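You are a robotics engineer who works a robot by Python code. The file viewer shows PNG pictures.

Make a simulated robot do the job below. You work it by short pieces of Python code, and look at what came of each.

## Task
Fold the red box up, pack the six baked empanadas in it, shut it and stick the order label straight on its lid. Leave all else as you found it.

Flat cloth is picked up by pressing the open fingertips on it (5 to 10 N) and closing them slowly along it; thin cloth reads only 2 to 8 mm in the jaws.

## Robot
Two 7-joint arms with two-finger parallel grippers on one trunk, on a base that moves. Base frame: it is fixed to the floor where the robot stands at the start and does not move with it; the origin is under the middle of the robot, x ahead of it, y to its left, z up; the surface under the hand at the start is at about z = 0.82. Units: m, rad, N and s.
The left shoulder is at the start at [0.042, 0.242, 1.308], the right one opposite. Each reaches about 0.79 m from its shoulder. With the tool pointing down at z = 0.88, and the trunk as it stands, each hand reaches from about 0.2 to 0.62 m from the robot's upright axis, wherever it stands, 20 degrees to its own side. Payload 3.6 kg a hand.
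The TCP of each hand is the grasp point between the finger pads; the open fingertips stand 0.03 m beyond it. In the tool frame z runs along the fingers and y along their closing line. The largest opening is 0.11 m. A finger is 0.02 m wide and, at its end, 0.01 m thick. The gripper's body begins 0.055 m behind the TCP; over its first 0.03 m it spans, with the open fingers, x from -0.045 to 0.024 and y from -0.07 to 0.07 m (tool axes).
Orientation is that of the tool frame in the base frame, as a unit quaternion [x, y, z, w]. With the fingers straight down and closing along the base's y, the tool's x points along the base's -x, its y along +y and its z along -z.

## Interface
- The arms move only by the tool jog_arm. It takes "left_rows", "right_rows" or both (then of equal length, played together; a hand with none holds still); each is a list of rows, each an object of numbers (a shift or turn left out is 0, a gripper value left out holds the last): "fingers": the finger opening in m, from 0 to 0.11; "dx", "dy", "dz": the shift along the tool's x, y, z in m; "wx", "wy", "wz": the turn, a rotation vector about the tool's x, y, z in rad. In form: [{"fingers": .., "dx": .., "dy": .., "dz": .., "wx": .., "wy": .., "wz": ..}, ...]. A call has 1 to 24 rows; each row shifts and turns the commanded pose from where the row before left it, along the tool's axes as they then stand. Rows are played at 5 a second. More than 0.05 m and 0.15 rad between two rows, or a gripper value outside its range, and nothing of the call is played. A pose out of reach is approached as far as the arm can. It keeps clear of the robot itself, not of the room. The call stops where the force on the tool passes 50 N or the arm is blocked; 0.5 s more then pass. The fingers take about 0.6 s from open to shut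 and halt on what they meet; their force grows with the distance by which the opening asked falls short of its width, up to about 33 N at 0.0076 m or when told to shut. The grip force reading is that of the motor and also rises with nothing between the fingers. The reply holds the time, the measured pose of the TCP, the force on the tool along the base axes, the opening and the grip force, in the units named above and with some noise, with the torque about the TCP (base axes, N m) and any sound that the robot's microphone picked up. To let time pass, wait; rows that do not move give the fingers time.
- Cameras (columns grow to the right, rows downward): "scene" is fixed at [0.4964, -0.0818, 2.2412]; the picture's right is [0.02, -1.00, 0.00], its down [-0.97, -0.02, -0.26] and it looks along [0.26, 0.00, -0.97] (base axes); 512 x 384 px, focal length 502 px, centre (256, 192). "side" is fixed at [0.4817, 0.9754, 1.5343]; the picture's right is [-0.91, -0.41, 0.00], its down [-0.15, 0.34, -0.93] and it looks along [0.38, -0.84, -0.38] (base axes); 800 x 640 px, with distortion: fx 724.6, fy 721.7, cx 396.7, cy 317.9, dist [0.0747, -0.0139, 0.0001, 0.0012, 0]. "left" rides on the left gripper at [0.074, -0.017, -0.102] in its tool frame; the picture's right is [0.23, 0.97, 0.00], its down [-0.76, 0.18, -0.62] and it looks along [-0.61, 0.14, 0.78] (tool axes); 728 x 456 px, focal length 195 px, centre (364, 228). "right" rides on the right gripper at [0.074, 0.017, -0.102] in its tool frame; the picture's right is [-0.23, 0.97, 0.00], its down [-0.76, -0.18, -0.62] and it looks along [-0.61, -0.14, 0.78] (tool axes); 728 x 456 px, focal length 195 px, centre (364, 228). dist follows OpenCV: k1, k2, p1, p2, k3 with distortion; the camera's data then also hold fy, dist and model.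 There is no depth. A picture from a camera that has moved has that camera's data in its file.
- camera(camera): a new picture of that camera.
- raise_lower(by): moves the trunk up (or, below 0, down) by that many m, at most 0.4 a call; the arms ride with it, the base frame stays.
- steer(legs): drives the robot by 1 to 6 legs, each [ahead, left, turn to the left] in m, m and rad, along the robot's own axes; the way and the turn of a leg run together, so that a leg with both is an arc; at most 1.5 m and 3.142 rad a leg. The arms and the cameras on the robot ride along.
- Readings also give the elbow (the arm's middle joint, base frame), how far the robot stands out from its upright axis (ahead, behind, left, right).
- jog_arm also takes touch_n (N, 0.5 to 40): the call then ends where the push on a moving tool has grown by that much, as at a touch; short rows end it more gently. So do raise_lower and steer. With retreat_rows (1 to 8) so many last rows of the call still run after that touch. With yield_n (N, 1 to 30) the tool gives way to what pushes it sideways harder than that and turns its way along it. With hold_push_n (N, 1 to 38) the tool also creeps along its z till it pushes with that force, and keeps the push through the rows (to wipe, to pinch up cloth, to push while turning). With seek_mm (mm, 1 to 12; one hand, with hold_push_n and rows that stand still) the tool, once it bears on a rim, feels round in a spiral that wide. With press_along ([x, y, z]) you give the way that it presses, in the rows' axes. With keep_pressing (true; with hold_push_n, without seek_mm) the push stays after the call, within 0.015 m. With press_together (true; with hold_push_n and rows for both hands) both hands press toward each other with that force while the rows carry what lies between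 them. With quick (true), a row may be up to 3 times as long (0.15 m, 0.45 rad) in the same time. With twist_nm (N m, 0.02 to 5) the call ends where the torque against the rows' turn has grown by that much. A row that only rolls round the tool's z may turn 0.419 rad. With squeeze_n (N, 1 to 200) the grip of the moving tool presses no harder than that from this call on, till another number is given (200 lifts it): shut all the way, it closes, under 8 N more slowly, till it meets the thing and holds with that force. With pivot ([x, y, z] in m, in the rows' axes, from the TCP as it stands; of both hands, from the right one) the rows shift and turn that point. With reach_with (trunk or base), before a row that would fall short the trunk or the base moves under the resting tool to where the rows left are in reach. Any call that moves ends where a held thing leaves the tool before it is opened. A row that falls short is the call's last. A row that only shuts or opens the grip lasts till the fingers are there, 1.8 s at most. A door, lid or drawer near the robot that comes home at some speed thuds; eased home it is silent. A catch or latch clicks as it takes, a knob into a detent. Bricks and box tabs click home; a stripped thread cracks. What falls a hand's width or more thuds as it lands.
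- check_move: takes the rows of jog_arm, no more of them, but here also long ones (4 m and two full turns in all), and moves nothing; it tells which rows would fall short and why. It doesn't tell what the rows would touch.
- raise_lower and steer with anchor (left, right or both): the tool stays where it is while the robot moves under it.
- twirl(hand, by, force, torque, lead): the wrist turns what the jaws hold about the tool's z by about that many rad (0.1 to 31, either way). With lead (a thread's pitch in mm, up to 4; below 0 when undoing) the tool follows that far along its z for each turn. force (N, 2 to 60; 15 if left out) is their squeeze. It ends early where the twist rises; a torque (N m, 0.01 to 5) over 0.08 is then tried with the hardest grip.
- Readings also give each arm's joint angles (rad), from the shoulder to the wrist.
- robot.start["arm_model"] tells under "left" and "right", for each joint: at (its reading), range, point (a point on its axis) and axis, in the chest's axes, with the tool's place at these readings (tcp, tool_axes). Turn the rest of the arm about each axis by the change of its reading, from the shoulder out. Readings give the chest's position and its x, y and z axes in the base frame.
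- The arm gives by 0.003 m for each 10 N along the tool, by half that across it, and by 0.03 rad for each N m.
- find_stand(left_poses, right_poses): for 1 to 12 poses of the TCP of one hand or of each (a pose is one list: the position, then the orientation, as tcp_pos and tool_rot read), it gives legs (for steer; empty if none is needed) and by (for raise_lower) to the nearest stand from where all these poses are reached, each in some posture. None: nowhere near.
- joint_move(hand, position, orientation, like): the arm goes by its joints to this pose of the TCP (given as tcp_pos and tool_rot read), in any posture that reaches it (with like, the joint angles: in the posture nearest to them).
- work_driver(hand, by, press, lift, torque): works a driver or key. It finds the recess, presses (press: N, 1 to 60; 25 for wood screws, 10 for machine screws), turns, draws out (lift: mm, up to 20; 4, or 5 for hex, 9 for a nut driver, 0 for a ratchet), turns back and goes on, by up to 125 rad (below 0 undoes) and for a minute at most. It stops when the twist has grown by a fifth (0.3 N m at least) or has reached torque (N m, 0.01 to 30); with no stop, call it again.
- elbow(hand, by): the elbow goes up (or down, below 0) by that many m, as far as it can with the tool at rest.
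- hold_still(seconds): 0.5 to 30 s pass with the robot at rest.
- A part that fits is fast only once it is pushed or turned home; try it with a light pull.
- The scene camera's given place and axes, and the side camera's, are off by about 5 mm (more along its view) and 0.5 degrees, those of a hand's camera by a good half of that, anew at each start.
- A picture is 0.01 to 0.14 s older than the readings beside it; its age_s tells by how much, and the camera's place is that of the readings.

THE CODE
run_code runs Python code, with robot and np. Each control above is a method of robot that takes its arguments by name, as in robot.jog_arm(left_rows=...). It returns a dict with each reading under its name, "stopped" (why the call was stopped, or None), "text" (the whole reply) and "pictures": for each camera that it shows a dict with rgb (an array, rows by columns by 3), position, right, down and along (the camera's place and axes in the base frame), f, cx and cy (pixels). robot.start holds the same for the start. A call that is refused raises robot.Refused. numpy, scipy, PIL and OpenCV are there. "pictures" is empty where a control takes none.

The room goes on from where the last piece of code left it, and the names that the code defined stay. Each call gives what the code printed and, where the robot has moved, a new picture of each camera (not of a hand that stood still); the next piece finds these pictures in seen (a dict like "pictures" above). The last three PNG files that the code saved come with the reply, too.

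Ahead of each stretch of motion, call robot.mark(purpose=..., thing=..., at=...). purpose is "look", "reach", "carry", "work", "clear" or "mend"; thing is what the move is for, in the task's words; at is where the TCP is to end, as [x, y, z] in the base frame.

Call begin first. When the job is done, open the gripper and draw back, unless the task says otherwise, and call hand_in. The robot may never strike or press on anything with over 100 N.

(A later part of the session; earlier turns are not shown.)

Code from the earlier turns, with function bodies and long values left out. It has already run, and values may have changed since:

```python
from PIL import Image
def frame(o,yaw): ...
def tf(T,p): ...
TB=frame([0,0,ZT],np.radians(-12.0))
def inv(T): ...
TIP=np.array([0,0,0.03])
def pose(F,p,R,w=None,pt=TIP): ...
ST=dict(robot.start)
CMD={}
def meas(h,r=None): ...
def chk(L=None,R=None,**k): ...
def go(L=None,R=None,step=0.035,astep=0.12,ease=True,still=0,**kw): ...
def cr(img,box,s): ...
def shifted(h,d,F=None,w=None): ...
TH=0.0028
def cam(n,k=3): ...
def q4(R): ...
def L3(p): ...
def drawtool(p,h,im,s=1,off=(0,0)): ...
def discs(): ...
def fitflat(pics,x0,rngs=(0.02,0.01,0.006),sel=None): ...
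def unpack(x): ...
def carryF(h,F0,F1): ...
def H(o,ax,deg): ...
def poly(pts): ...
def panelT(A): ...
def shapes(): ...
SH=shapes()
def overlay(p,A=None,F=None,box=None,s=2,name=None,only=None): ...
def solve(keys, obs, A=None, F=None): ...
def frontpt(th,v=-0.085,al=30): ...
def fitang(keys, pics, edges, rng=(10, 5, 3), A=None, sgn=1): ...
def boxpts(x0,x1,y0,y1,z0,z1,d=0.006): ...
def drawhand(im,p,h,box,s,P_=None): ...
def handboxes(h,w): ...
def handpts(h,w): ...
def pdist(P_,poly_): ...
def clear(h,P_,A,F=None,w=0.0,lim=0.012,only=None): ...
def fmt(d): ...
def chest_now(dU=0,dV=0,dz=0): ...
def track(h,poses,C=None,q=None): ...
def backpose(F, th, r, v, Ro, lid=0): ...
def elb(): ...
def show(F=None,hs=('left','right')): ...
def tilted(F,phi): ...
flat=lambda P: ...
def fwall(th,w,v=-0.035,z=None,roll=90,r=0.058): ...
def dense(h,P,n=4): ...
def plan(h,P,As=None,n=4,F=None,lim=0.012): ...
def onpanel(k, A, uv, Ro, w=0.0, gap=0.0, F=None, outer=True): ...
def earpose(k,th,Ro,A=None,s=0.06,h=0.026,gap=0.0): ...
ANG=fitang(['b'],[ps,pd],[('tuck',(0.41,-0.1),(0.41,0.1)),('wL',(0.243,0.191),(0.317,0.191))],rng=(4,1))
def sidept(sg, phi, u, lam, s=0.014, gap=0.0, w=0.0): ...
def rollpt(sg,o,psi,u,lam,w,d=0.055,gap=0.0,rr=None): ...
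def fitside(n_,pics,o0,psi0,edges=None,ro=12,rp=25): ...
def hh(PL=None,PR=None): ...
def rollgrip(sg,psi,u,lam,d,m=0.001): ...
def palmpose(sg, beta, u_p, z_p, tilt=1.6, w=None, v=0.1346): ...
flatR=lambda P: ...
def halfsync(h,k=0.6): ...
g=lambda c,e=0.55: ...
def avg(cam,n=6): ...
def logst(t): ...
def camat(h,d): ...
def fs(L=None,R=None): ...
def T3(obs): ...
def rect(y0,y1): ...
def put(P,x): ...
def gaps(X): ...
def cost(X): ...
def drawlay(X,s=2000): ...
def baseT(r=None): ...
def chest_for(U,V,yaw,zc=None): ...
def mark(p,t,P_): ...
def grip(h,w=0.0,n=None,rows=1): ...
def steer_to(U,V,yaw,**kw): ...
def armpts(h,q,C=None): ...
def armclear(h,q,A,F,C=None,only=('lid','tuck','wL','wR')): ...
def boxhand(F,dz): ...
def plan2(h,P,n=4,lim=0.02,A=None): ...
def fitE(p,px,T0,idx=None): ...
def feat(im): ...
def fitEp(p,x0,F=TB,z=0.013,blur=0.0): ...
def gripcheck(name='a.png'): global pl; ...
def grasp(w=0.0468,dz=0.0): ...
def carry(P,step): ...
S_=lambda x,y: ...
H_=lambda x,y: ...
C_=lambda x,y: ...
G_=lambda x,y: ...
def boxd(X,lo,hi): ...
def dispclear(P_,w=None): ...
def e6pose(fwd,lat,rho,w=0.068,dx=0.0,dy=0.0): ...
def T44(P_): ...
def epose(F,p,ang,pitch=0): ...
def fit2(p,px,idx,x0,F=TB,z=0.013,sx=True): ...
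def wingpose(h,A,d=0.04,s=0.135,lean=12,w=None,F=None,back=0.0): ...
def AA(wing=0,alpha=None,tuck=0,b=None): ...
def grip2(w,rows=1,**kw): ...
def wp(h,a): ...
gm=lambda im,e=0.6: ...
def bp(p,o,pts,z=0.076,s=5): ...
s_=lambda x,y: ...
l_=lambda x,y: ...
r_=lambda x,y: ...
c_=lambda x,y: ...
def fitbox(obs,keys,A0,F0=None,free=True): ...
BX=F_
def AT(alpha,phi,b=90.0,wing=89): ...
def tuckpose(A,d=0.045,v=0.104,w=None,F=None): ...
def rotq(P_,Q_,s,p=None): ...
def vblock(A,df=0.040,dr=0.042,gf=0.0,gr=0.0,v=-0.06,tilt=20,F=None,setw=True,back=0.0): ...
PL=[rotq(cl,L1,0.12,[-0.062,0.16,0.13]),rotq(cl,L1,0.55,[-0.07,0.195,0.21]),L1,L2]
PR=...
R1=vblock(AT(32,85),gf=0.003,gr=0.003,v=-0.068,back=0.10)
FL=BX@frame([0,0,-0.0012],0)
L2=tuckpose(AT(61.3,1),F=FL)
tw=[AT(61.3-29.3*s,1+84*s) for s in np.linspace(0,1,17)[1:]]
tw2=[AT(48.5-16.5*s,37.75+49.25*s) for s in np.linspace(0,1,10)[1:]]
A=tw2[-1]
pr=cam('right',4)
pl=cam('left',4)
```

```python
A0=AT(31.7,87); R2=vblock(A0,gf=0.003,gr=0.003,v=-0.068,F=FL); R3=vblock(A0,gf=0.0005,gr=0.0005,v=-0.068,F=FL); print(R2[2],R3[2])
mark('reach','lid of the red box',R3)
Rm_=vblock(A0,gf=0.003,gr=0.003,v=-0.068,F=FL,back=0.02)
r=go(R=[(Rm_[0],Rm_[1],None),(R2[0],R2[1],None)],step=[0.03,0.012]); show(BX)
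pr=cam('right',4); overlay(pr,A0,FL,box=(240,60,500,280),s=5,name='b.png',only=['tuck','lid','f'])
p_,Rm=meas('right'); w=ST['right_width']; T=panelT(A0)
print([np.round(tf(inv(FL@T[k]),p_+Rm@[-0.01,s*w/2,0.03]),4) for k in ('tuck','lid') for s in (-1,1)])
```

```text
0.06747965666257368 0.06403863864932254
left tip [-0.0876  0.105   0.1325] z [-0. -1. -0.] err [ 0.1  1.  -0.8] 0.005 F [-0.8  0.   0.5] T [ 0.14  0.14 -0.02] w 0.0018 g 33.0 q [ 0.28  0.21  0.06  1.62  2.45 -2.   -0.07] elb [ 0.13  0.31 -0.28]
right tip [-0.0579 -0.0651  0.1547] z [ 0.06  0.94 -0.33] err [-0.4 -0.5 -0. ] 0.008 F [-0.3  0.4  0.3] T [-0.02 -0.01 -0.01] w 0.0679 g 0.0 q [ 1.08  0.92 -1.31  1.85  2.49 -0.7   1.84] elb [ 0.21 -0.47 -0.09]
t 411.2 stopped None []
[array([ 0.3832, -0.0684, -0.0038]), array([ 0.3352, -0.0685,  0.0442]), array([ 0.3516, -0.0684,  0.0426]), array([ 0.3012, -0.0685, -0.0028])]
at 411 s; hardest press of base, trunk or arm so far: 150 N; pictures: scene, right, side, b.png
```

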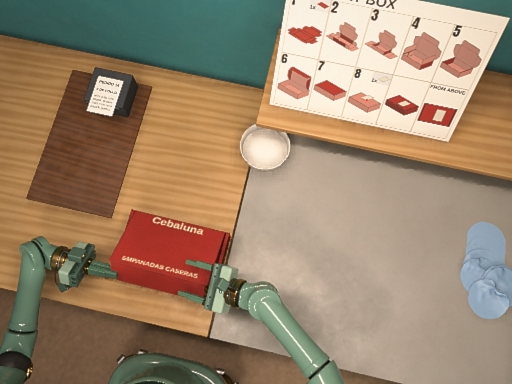

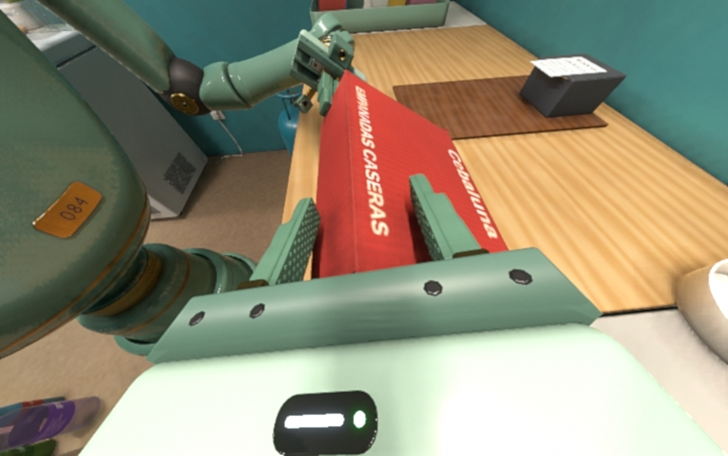

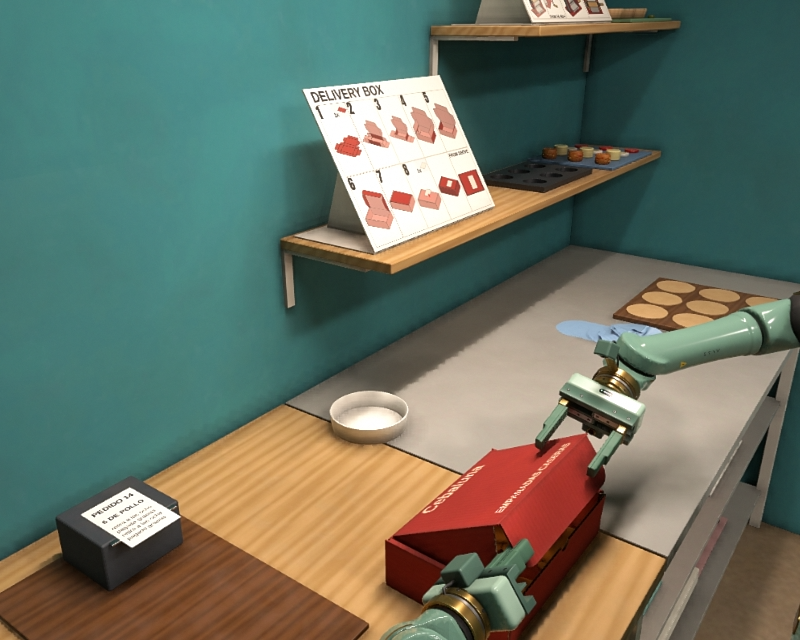

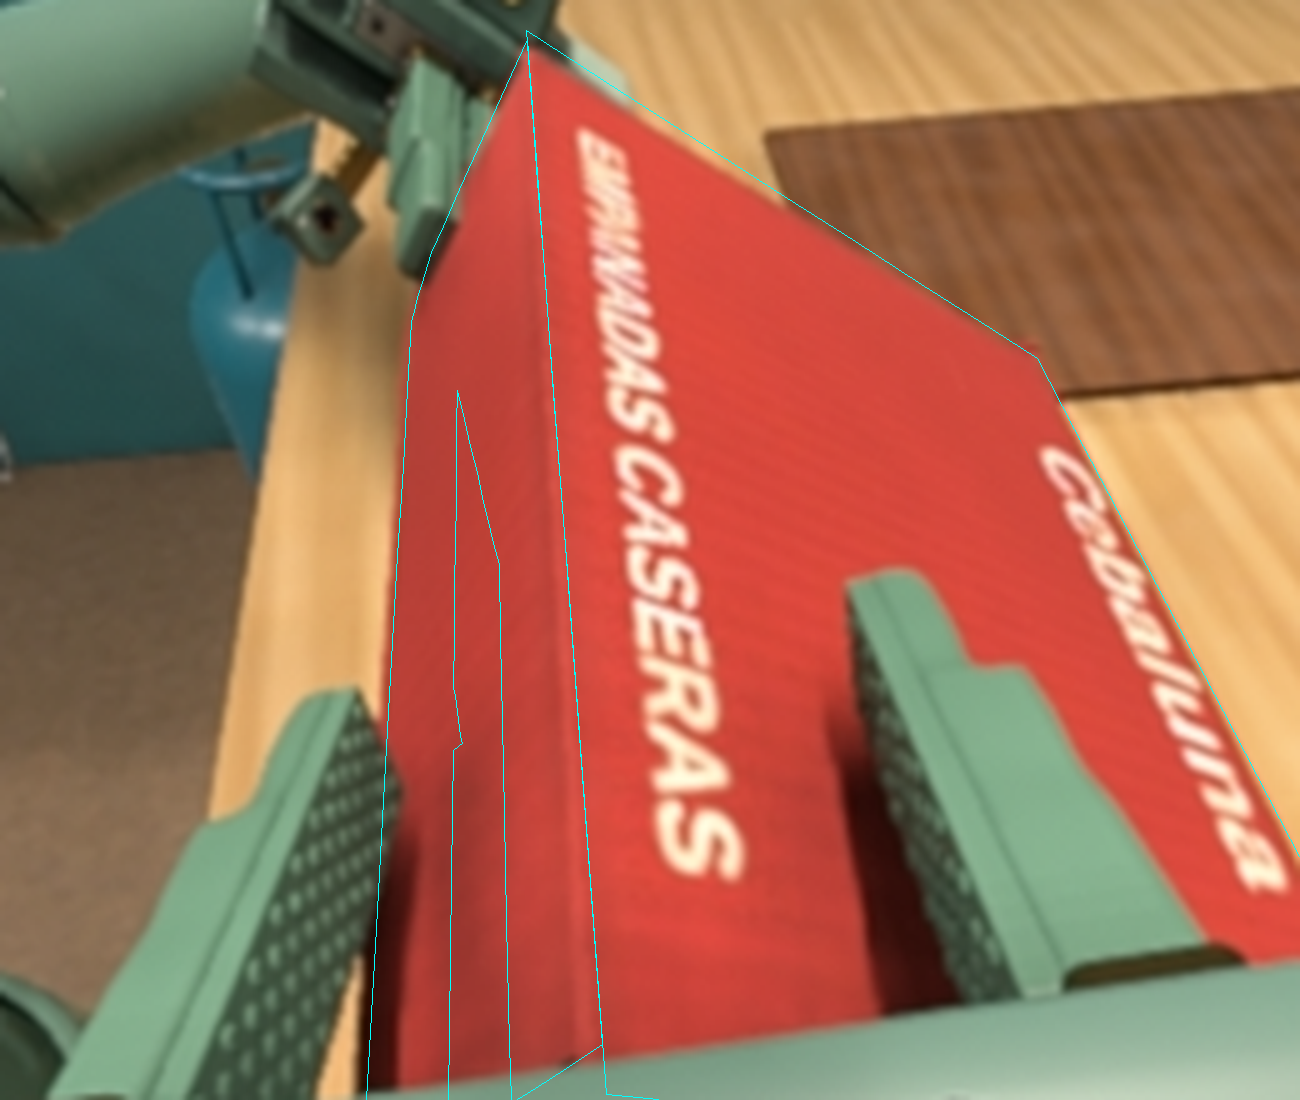

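```python
print(ANG); print({k:np.round(v,4).tolist() for k,v in SH.items() if k in('lid','tuck','wL','wR','f')})
print(TIP, TH)
show(BX)
```

```text
{'f': 87.5, 'b': 90.0, 'lid': 28.0, 'tuck': 1.0, 'efL': 90, 'efR': 90, 'ebL': 90, 'ebR': 90, 'wL': 86, 'wR': 86, 'oL': 90, 'oR': 90, 'rL': 90, 'rR': 90, 'iL': 90, 'iR': 90}
{'f': [[-0.091, -0.135, 0.0028], [-0.164, -0.135, 0.0028], [-0.164, -0.01, 0.0028], [-0.154, 0.0, 0.0028], [-0.164, 0.01, 0.0028], [-0.164, 0.135, 0.0028], [-0.091, 0.135, 0.0028]], 'lid': [[0.164, -0.127, 0.0028], [0.343, -0.127, 0.0028], [0.343, 0.127, 0.0028], [0.164, 0.127, 0.0028]], 'tuck': [[0.343, -0.122, 0.0028], [0.398, -0.122, 0.0028], [0.4105, -0.108, 0.0028], [0.4105, 0.108, 0.0028], [0.398, 0.122, 0.0028], [0.343, 0.122, 0.0028]], 'wL': [[0.166, 0.127, 0.0028], [0.175, 0.147, 0.0028], [0.195, 0.164, 0.0028], [0.243, 0.1907, 0.0028], [0.317, 0.1907, 0.0028], [0.339, 0.127, 0.0028]], 'wR': [[0.166, -0.127, 0.0028], [0.175, -0.147, 0.0028], [0.195, -0.164, 0.0028], [0.243, -0.1907, 0.0028], [0.317, -0.1907, 0.0028], [0.339, -0.127, 0.0028]]}
[0.   0.   0.03] 0.0028
left tip [-0.0876  0.105   0.1325] z [-0. -1. -0.] err [ 0.1  1.  -0.8] 0.005 F [-0.8  0.   0.5] T [ 0.14  0.14 -0.02] w 0.0018 g 33.0 q [ 0.28  0.21  0.06  1.62  2.45 -2.   -0.07] elb [ 0.13  0.31 -0.28]
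right tip [-0.0579 -0.0651  0.1547] z [ 0.06  0.94 -0.33] err [-0.4 -0.5 -0. ] 0.008 F [-0.3  0.4  0.3] T [-0.02 -0.01 -0.01] w 0.0679 g 0.0 q [ 1.08  0.92 -1.31  1.85  2.49 -0.7   1.84] elb [ 0.21 -0.47 -0.09]
t 411.2 stopped None []
at 411 s; hardest press of base, trunk or arm so far: 150 N; pictures: none, as the robot has not moved
```

```python
pS=cam('scene');pD=cam('side');pL=cam('left');pR=cam('right')
Image.fromarray(pD['rgb']).save('a.png')
Image.fromarray(np.vstack([gm(pL['rgb'],0.8),gm(pR['rgb'],0.8)])).save('b.png')
Image.fromarray(cr(pS['rgb'],(0,0,512,384),2)).save('c.png')
```

```text
at 411 s; hardest press of base, trunk or arm so far: 150 N; pictures: a.png, b.png, c.png
```

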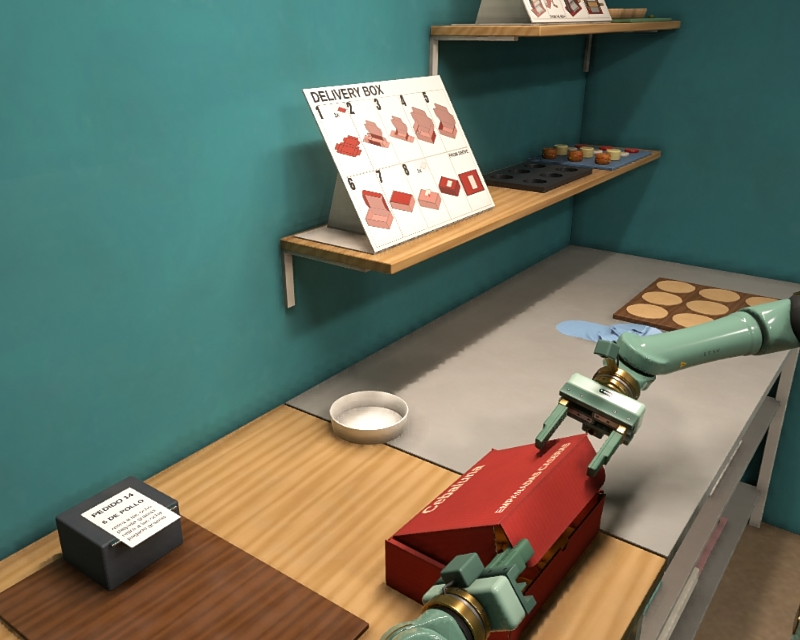

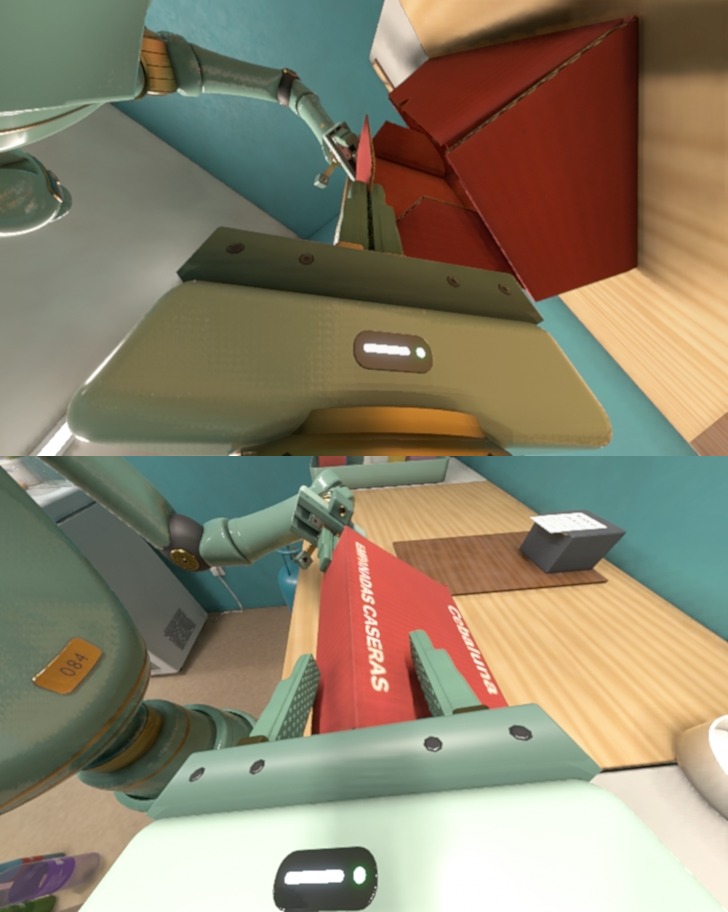

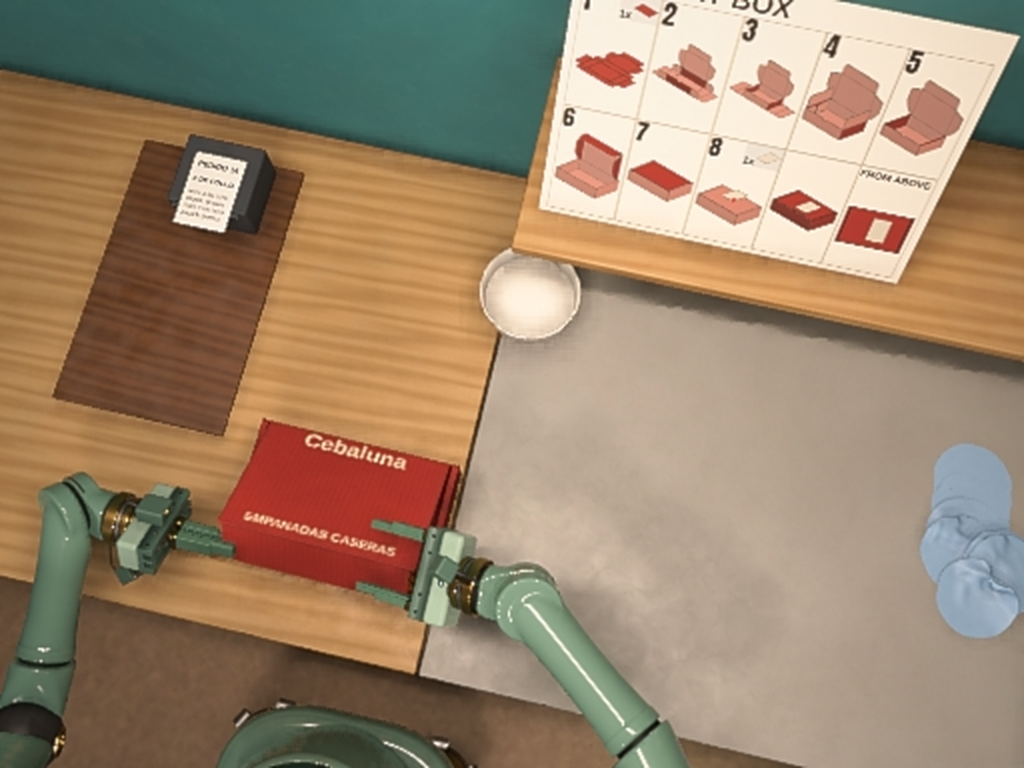

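```python
A0=AT(31.7,87)
R3=vblock(A0,gf=.0005,gr=.0005,v=-0.068,F=FL); print(R3[2], np.round(tf(inv(BX),R3[0]+R3[1]@TIP),4), np.round(inv(BX)[:3,:3]@R3[1],2))
for a,ph in [(31.7,87),(28,97),(24,107),(22,108),(20,107),(17,105),(10,99),(5,94),(0,90)]:
    A=AT(a,ph); T=panelT(A); e=tf(T['tuck'],[[0.4105,0,0],[0.4105,0,TH],[0.343,0,0]]); P_=vblock(A,gf=0,gr=-0.002,v=-0.068,F=FL)
    print(a,ph,'edge',np.round(e[:2][:,[0,2]],4).tolist(),'fold',np.round(e[2,[0,2]],4),'w',round(P_[2],4),'tip',np.round(tf(inv(BX),P_[0]+P_[1]@TIP),4),'x',np.round(inv(BX)[:3,:3]@P_[1][:,0],2),'front contact',np.round(tf(T['tuck'],[0.383,0,0])[[0,2]],4))
```

```text
0.06403863864932254 [-0.057  -0.0646  0.1528] [[-0.17  0.98  0.06]
 [ 0.34  0.    0.94]
 [ 0.92  0.18 -0.34]]
31.7 87 edge [[-0.102, 0.116], [-0.0997, 0.1144]] fold [-0.0636  0.1715] w 0.062 tip [-0.0573 -0.0646  0.1516] x [-0.15  0.34  0.93] front contact [-0.0864  0.1386]
28 97 edge [[-0.0939, 0.0978], [-0.0912, 0.0968]] fold [-0.0697  0.1608] w 0.0571 tip [-0.0596 -0.0646  0.1399] x [-0.29  0.34  0.9 ] front contact [-0.084   0.1235]
24 107 edge [[-0.0835, 0.082], [-0.0808, 0.0816]] fold [-0.0753  0.1489] w 0.0517 tip [-0.0612 -0.0646  0.128 ] x [-0.42  0.34  0.84] front contact [-0.0802  0.1092]
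22 108 edge [[-0.0825, 0.0757], [-0.0797, 0.0755]] fold [-0.0778  0.143 ] w 0.0512 tip [-0.0627 -0.0646  0.1225] x [-0.45  0.34  0.82] front contact [-0.0805  0.1031]
20 107 edge [[-0.0835, 0.0698], [-0.0807, 0.0696]] fold [-0.08    0.1372] w 0.0517 tip [-0.0645 -0.0646  0.1172] x [-0.48  0.34  0.81] front contact [-0.0821  0.0972]
17 105 edge [[-0.0853, 0.0608], [-0.0825, 0.0607]] fold [-0.083   0.1282] w 0.0528 tip [-0.0671 -0.0646  0.1092] x [-0.5   0.34  0.79] front contact [-0.0844  0.0883]
10 99 edge [[-0.0893, 0.0394], [-0.0865, 0.0394]] fold [-0.0881  0.1069] w 0.0561 tip [-0.0719 -0.0646  0.09  ] x [-0.56  0.34  0.75] front contact [-0.0888  0.0669]
5 94 edge [[-0.0913, 0.024], [-0.0885, 0.0239]] fold [-0.0901  0.0914] w 0.0586 tip [-0.0741 -0.0646  0.0761] x [-0.59  0.34  0.73] front contact [-0.0908  0.0515]
0 90 edge [[-0.0908, 0.0083], [-0.088, 0.0083]] fold [-0.0908  0.0758] w 0.0606 tip [-0.0747 -0.0646  0.0619] x [-0.63  0.34  0.69] front contact [-0.0908  0.0358]
at 411 s; hardest press of base, trunk or arm so far: 150 N; pictures: none, as the robot has not moved
```

```python
mark('work','lid of the red box',R3)
go(R=[R3],still=1)
L0=CMD['left']; L1=shifted('left',[0,0.06,0],BX)
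mark('clear','flap of the red box',L1)
grip('left',0.009)
go(L=[L1],step=0.025); show(BX)
pD=cam('side');pL=cam('left');pR=cam('right')
Image.fromarray(cr(pD['rgb'],(360,380,680,640),3)).save('a.png')
Image.fromarray(cr(gm(pL['rgb'],0.7),(250,0,660,320),2.5)).save('b.png')
```

```text
left tip [-0.089   0.1637  0.1324] z [ 0. -1. -0.] err [-1.3 -0.3 -0.9] 0.004 F [ 0.3 -0.9  0.6] T [ 0.   -0.01 -0.01] w 0.0094 g 0.0 q [ 0.29  0.34  0.11  1.55  2.62 -2.08 -0.06] elb [ 0.13  0.35 -0.27]
right tip [-0.0575 -0.0634  0.1537] z [ 0.06  0.94 -0.34] err [-0.4  1.2  1.1] 0.006 F [-1.1 -0.7  1.2] T [0.03 0.03 0.04] w 0.064 g 0.7 q [ 1.08  0.92 -1.31  1.86  2.48 -0.7   1.85] elb [ 0.21 -0.47 -0.09]
t 413.8 stopped None []
at 414 s; hardest press of base, trunk or arm so far: 150 N; pictures: scene, right, left, side, a.png, b.png
```

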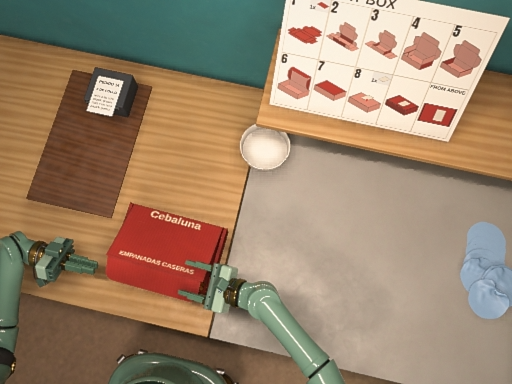

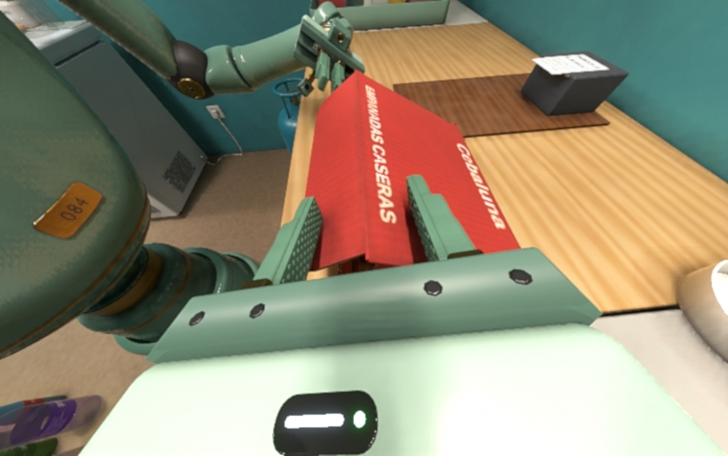

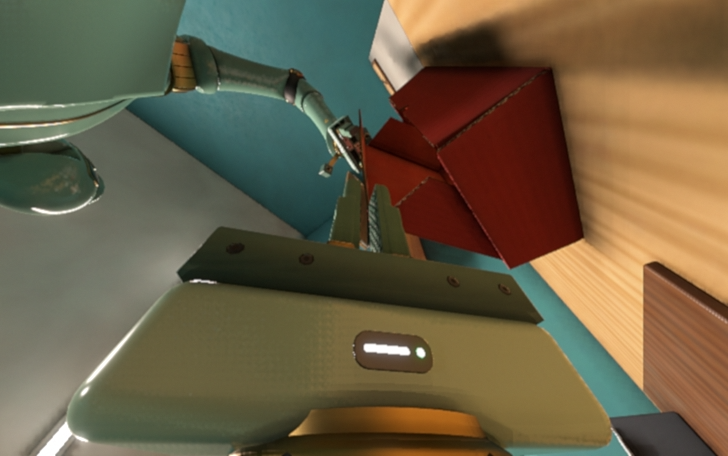

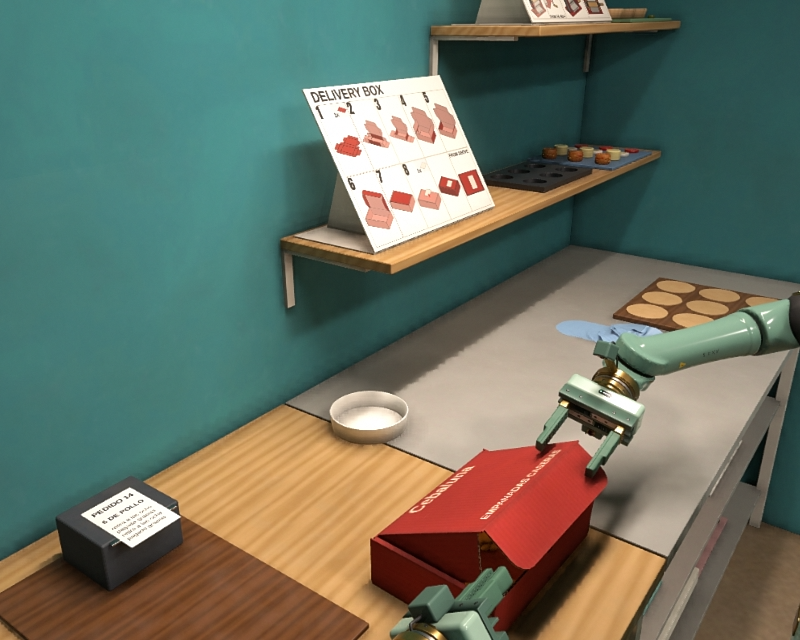

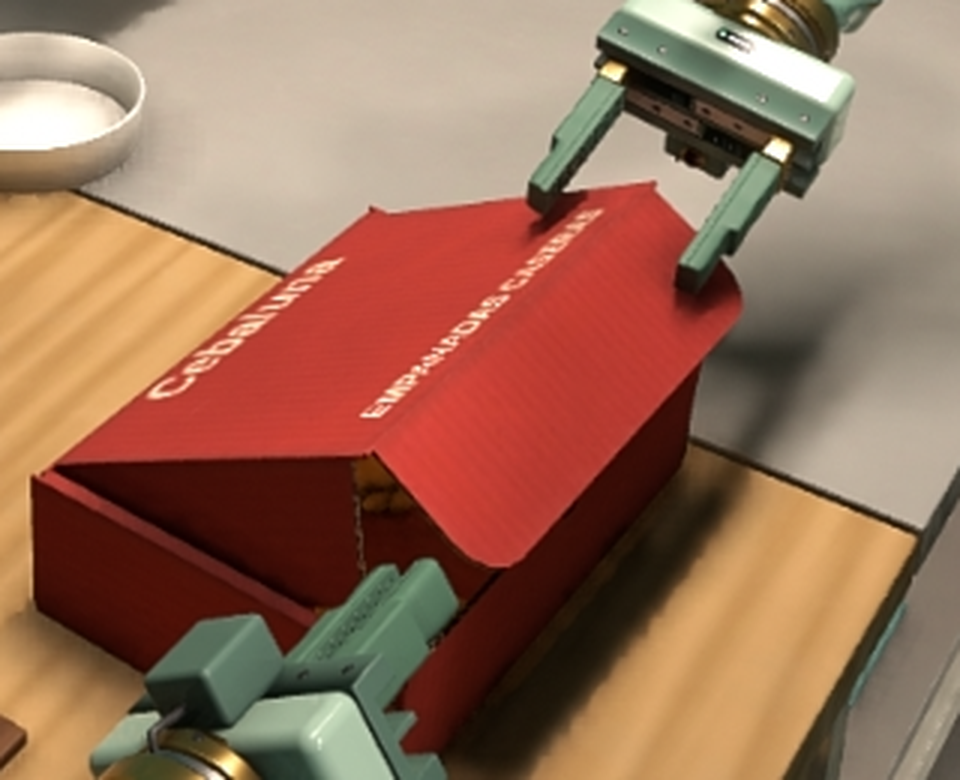

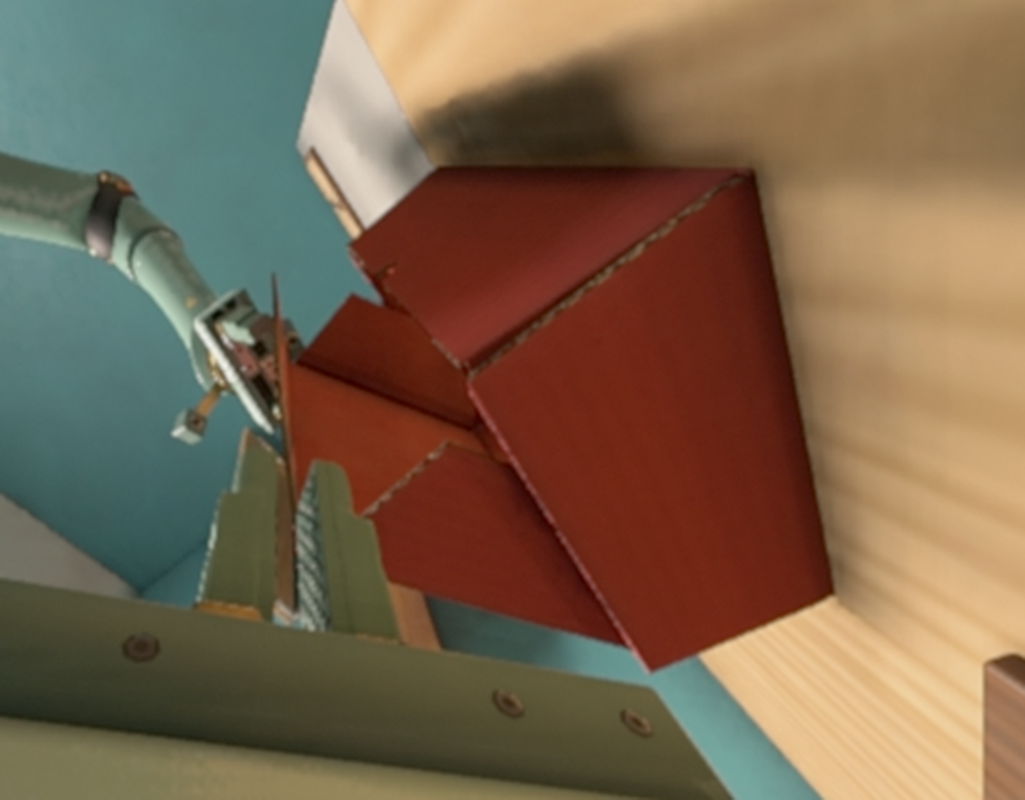

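```python
pS=cam('scene',5);pD=cam('side',5);pL=cam('left',5);pR=cam('right',5)
overlay(pD,A0,BX,(350,400,650,640),3.5,'a.png',only=['lid','tuck','f','oL','b'])
overlay(pS,A0,BX,(90,185,250,320),6,'b.png',only=['lid','tuck','f','oL','oR','b'])
overlay(pL,A0,BX,(330,40,620,290),3.5,'c.png',only=['lid','tuck','f','oL'])
print({k:np.round(v,4).tolist() for k,v in SH.items() if k in('oL','oR','b','rL')})
```

```text
{'b': [[0.091, -0.135, 0.0028], [0.164, -0.135, 0.0028], [0.164, 0.135, 0.0028], [0.091, 0.135, 0.0028]], 'oL': [[-0.093, 0.1375, 0.0028], [-0.093, 0.2115, 0.0028], [0.093, 0.2115, 0.0028], [0.093, 0.1375, 0.0028]], 'rL': [[-0.088, 0.2115, 0.0028], [-0.088, 0.2185, 0.0028], [0.088, 0.2185, 0.0028], [0.088, 0.2115, 0.0028]], 'oR': [[-0.093, -0.1375, 0.0028], [-0.093, -0.2115, 0.0028], [0.093, -0.2115, 0.0028], [0.093, -0.1375, 0.0028]]}
at 414 s; hardest press of base, trunk or arm so far: 150 N; pictures: a.png, b.png, c.png
```

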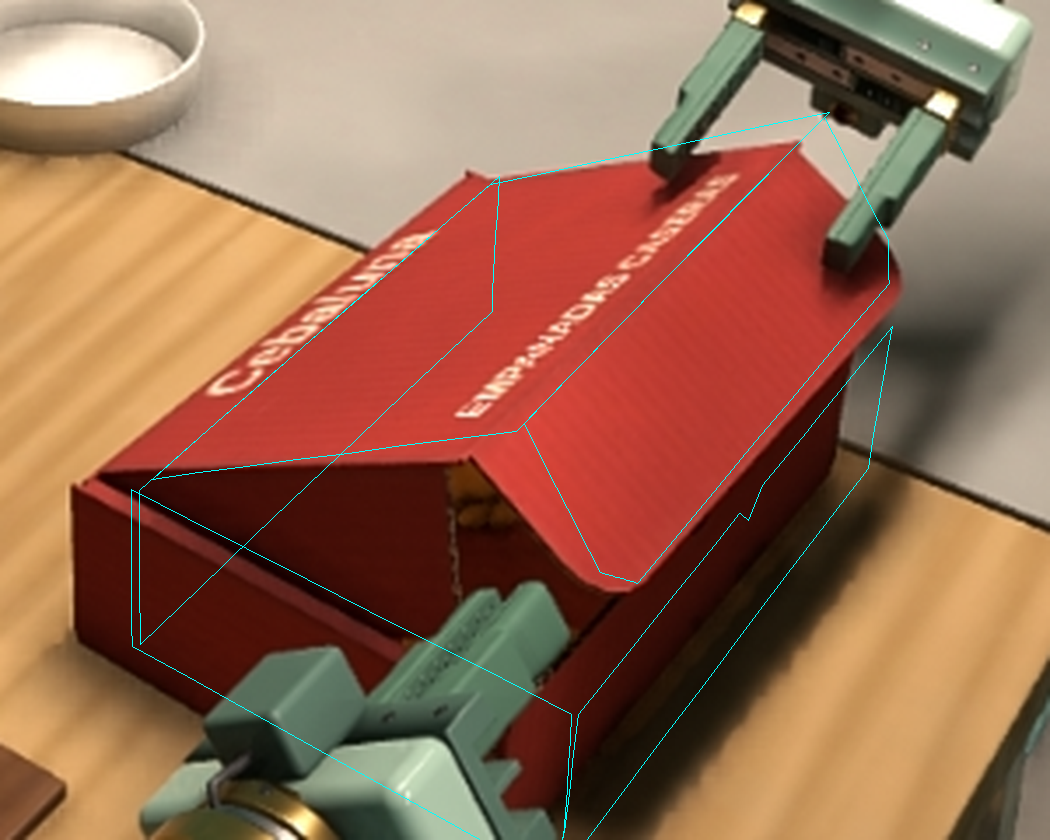

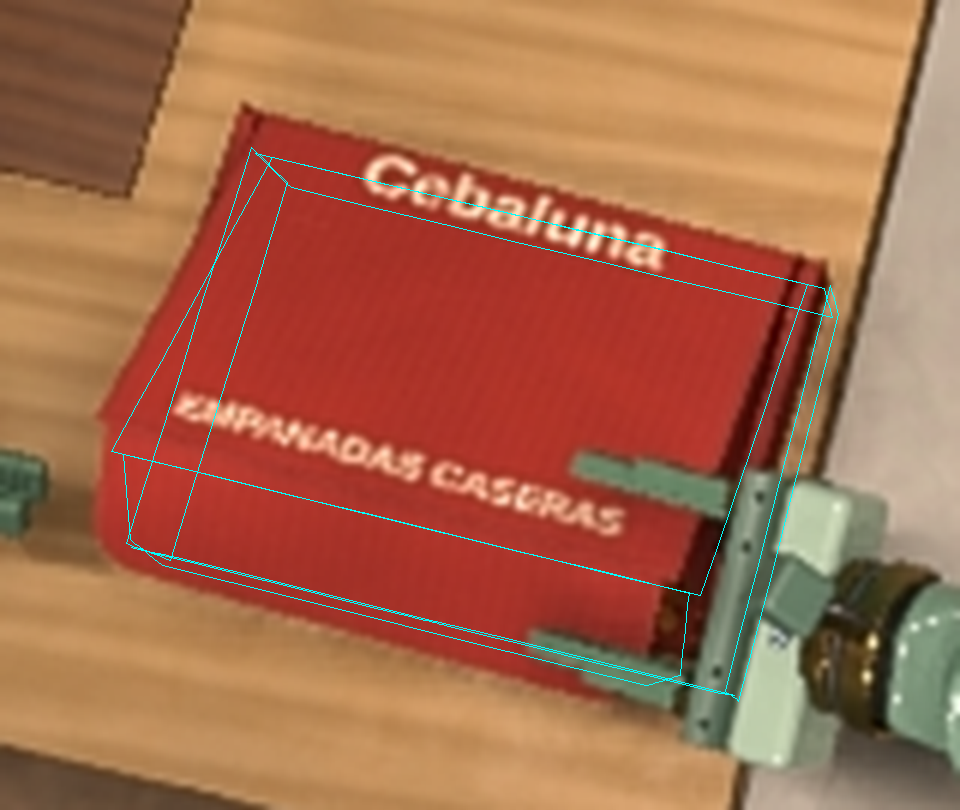

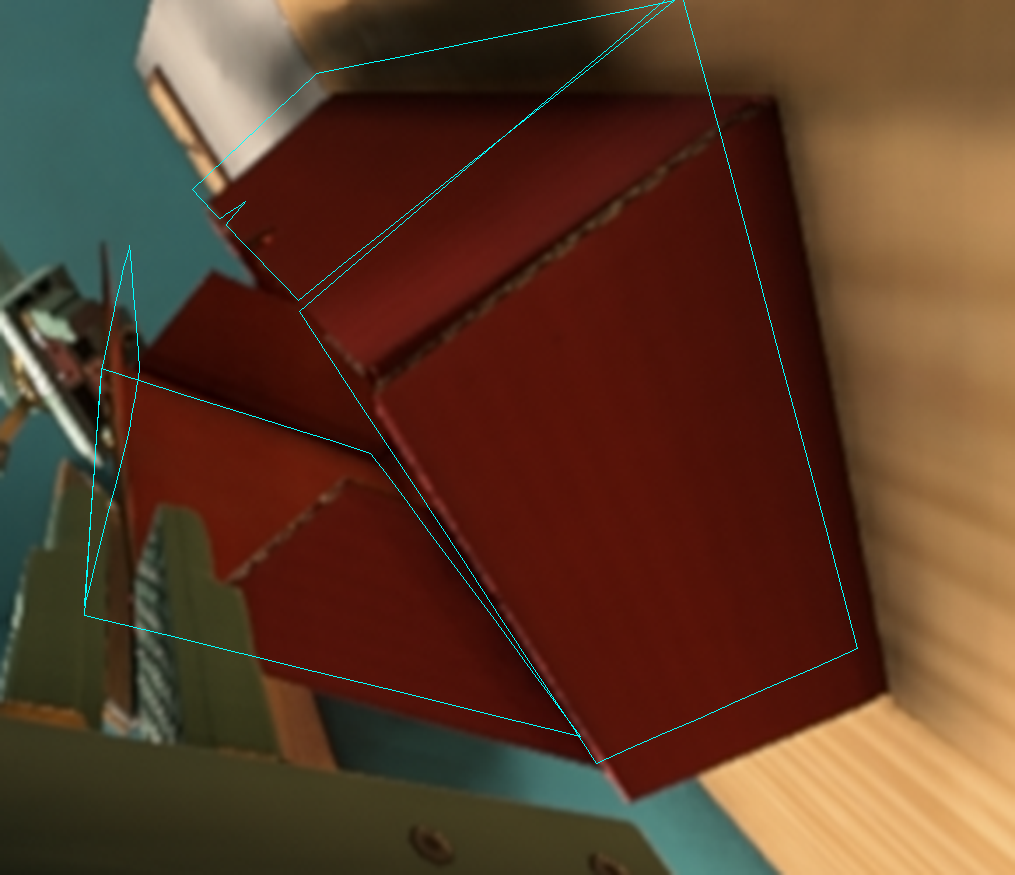

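```python
sD=lambda x,y:(350+x/3.5,400+y/3.5); sL=lambda x,y:(330+x/3.5,40+y/3.5); sS=lambda x,y:(90+x/6,185+y/6)
obs=[(pD,'oL',[0.093,0.2115,0],sD(72,486)),(pD,'oL',[0.093,0.1375,0],sD(75,637)),(pD,'oR',[-0.093,-0.1375,0],sD(835,470)),(pD,'oR',[0.093,-0.2115,0],sD(470,171)),
(pD,'lid',[0.343,0.127,0],sD(468,458)),(pD,'lid',[0.343,-0.127,0],sD(800,141)),(pD,'tuck',[0.4105,0.108,0],sD(625,592)),
(pL,'oL',[-0.093,0.2115,0],sL(378,395)),(pL,'oL',[-0.093,0.1375,0],sL(773,97)),(pL,'oL',[0.093,0.1375,0],sL(888,693)),(pL,'oL',[0.093,0.2115,0],sL(632,801)),
(pL,'oR',[-0.093,-0.2115,0],sL(207,205)),(pL,'oR',[-0.093,-0.1375,0],sL(333,93)),(pL,'tuck',[0.4105,-0.108,0],sL(103,241)),
(pS,'oL',[0.093,0.2115,0],sS(243,103)),(pS,'oR',[0.093,-0.2115,0],sS(826,261)),(pS,'lid',[0.343,0.127,0],sS(97,415))]
A1,B1=fitbox(obs,['lid','tuck'],AT(30,70))
A1b,B1b=fitbox([o for o in obs if o[0] is pL],['lid','tuck'],AT(30,70))
print(np.round(inv(TB)@B1,4))
for h in ('left','right'): print([j['range'] for j in robot.start['arm_model'][h]['joints']] if 'joints' in robot.start['arm_model'][h] else robot.start['arm_model'][h].keys())
```

```text
box [15.06  9.8  -1.68] {'lid': 62.3, 'tuck': 64.1} alpha 27.7
[[1.0, -1.3], [0.9, 0.9], [2.4, -1.0], [0.9, -1.9], [-2.6, -1.8], [-0.2, -2.0], [3.6, 1.4], [-3.2, 2.0], [0.3, -0.2], [3.5, 6.2], [-0.6, 5.2], [-0.9, 5.1], [-2.2, -1.3], [0.3, -1.3], [-0.0, -0.2], [0.4, -0.6], [1.7, -0.1]]
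box [15.03  7.41 -1.77] {'lid': 61.8, 'tuck': 64.9} alpha 28.2
[[-3.9, 1.4], [-2.3, 0.2], [0.1, 3.7], [-2.4, 2.8], [-1.4, 4.5], [-3.1, -1.6], [-0.0, -0.0]]
[[ 0.9991  0.0427  0.      0.2084]
 [-0.0427  0.9991  0.      0.6241]
 [ 0.      0.      1.      0.    ]
 [ 0.      0.      0.      1.    ]]
dict_keys(['at', 'range', 'point', 'axis', 'slides', 'tcp', 'tool_axes'])
dict_keys(['at', 'range', 'point', 'axis', 'slides', 'tcp', 'tool_axes'])
at 414 s; hardest press of base, trunk or arm so far: 150 N; pictures: none, as the robot has not moved
```

```python
BX=B1.copy(); FL=BX.copy(); FL[2,3]-=0.0012; A1=AT(28,64.5)
overlay(pD,A1,BX,(350,400,650,640),3.5,'a.png',only=['lid','tuck','f','oL','b','iL'])
overlay(pR,A1,BX,(270,40,560,290),3.5,'b.png',only=['lid','tuck'])
p2=dict(pL); p2['rgb']=gm(pL['rgb'],0.6)
overlay(p2,A1,BX,(330,40,620,290),3.5,'c.png',only=['lid','tuck','f','oL','wL'])
print(robot.start['arm_model']['left']['range'])
print(np.round(tf(inv(BX),pL['position']),4))
```

```text
[[-1.15192, 2.96706], [-0.40143, 2.56563], [-2.56563, 2.56563], [0.03491, 2.51327], [-2.86234, 2.86234], [-2.86234, 2.86234], [-3.00197, 3.00197]]
[-0.1659  0.2813  0.0836]
at 414 s; hardest press of base, trunk or arm so far: 150 N; pictures: a.png, b.png, c.png
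```

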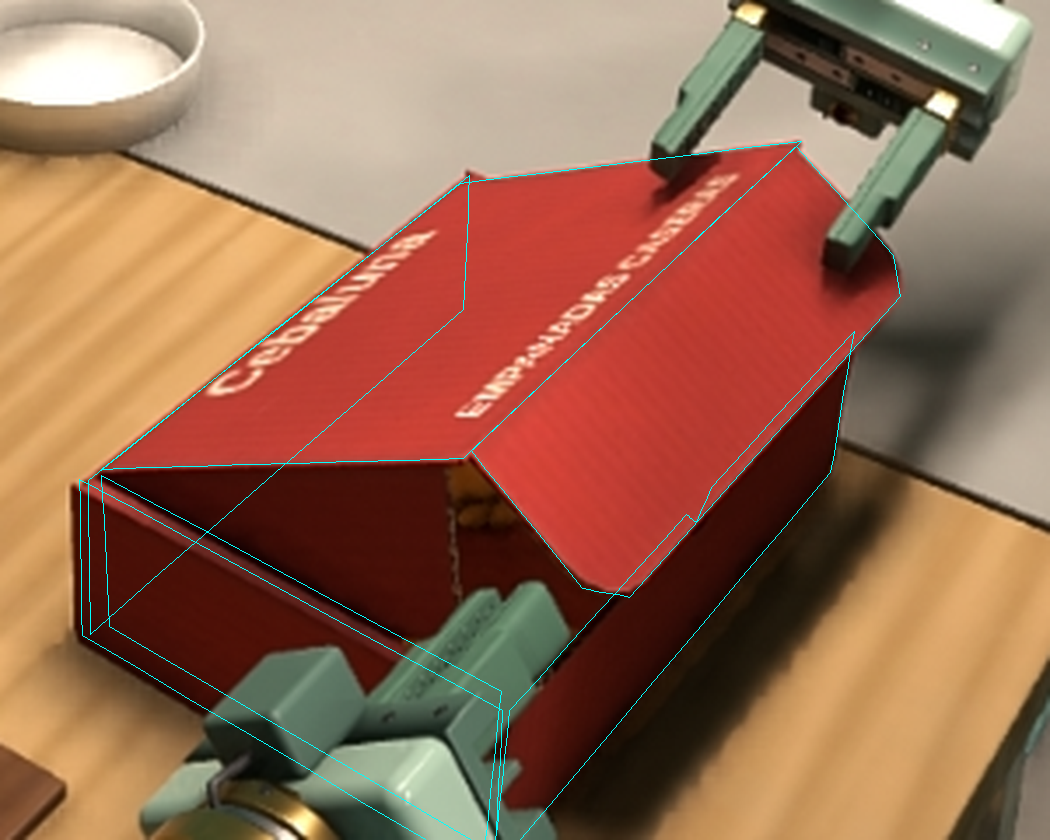

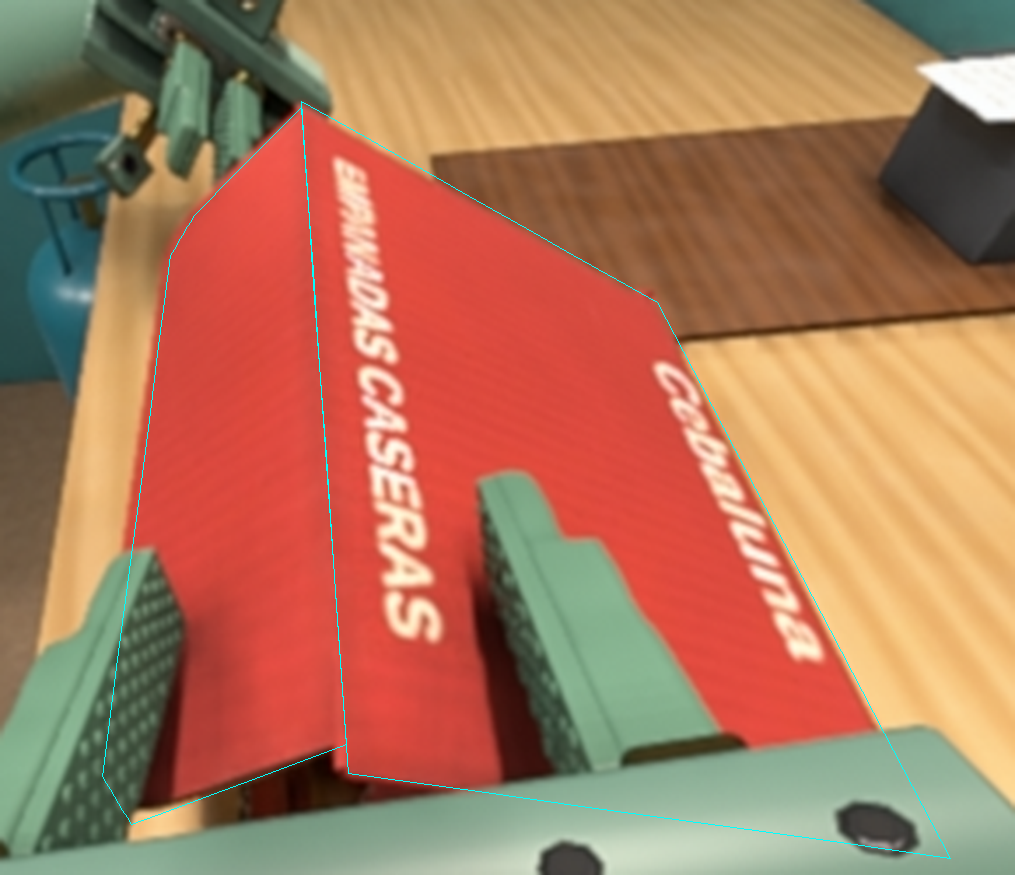

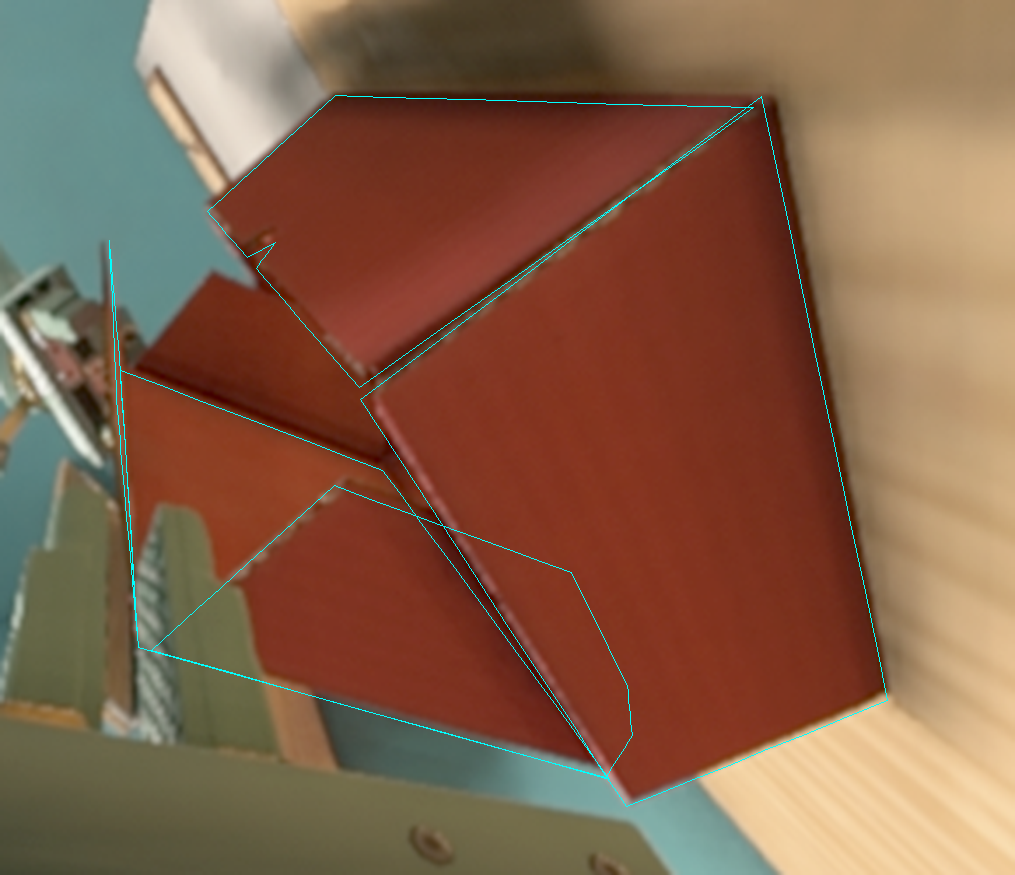

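```python
p_,R_=meas('right'); w=ST['right_width']; T=panelT(A1)
for s in (1,-1):
    c=p_+R_@np.array([-0.01,s*w/2,0.03]); print(s,'box',np.round(tf(inv(BX),c),4),'tuck',np.round(tf(inv(FL@T['tuck']),c)-[0.343,0,0],4),'lid',np.round(tf(inv(FL@T['lid']),c)-[0.343,0,0],4))
def rimpose(u=-0.03,v=0.133,z=0.074,tilt=15,w=None):
    t=np.radians(tilt); zt=np.array([0,-np.cos(t),-np.sin(t)]); xt=np.array([0,np.sin(t),-np.cos(t)]); Rm=np.c_[xt,np.cross(zt,xt),zt]
    return pose(BX,[u,v,z],Rm,w,pt=[0.01,0,0.03])
PL=[rimpose(-0.045,0.148,0.100,12,0.08),rimpose(-0.03,0.1335,0.081,15,0.08)]
plan2('left',PL,A=A1); chk(L=PL)
plan2('left',[rimpose(-0.03,0.1335,0.074,15,0.08)],A=AT(17,105))
```

```text
1 box [-0.0371 -0.0777  0.1502] tuck [-0.019  -0.0777  0.0274] lid [-0.0304 -0.0777 -0.0038]
-1 box [-0.1001 -0.0797  0.1388] tuck [ 0.0383 -0.0797 -0.0009] lid [ 0.0198 -0.0797  0.0358]
0 tip [0.17  0.772 0.11 ] e 0.0000 [ 0.55  0.23  0.15  1.32  2.42 -2.34 -0.55] elb [ 0.2   0.32 -0.24] arm 131 {'fin:wL': 14, 'fin:lid': 17}
1 tip [0.184 0.756 0.091] e 0.0000 [ 0.59  0.17  0.15  1.25  2.29 -2.33 -0.61] elb [ 0.21  0.3  -0.24] arm 114 {'fin:lid': 11, 'fin:wL': 0, 'fin:oL': 5, 'fin:rL': 1, 'fin:f': 15, 'fin:efL': 8, 'fin:iL': 5, 'fin:ebL': 15}
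check: every row is in reach
0 tip [0.184 0.756 0.084] e 0.0001 [ 0.59  0.17  0.15  1.22  2.28 -2.33 -0.64] elb [ 0.21  0.3  -0.24] arm 114 {'fin:lid': 4, 'fin:wL': 0, 'fin:tuck': 7, 'fin:efL': 2, 'fin:oL': 0, 'fin:rL': 0, 'fin:iL': 2, 'fin:f': 15, 'fin:ebL': 8}
at 414 s; hardest press of base, trunk or arm so far: 150 N; pictures: scene, side
```

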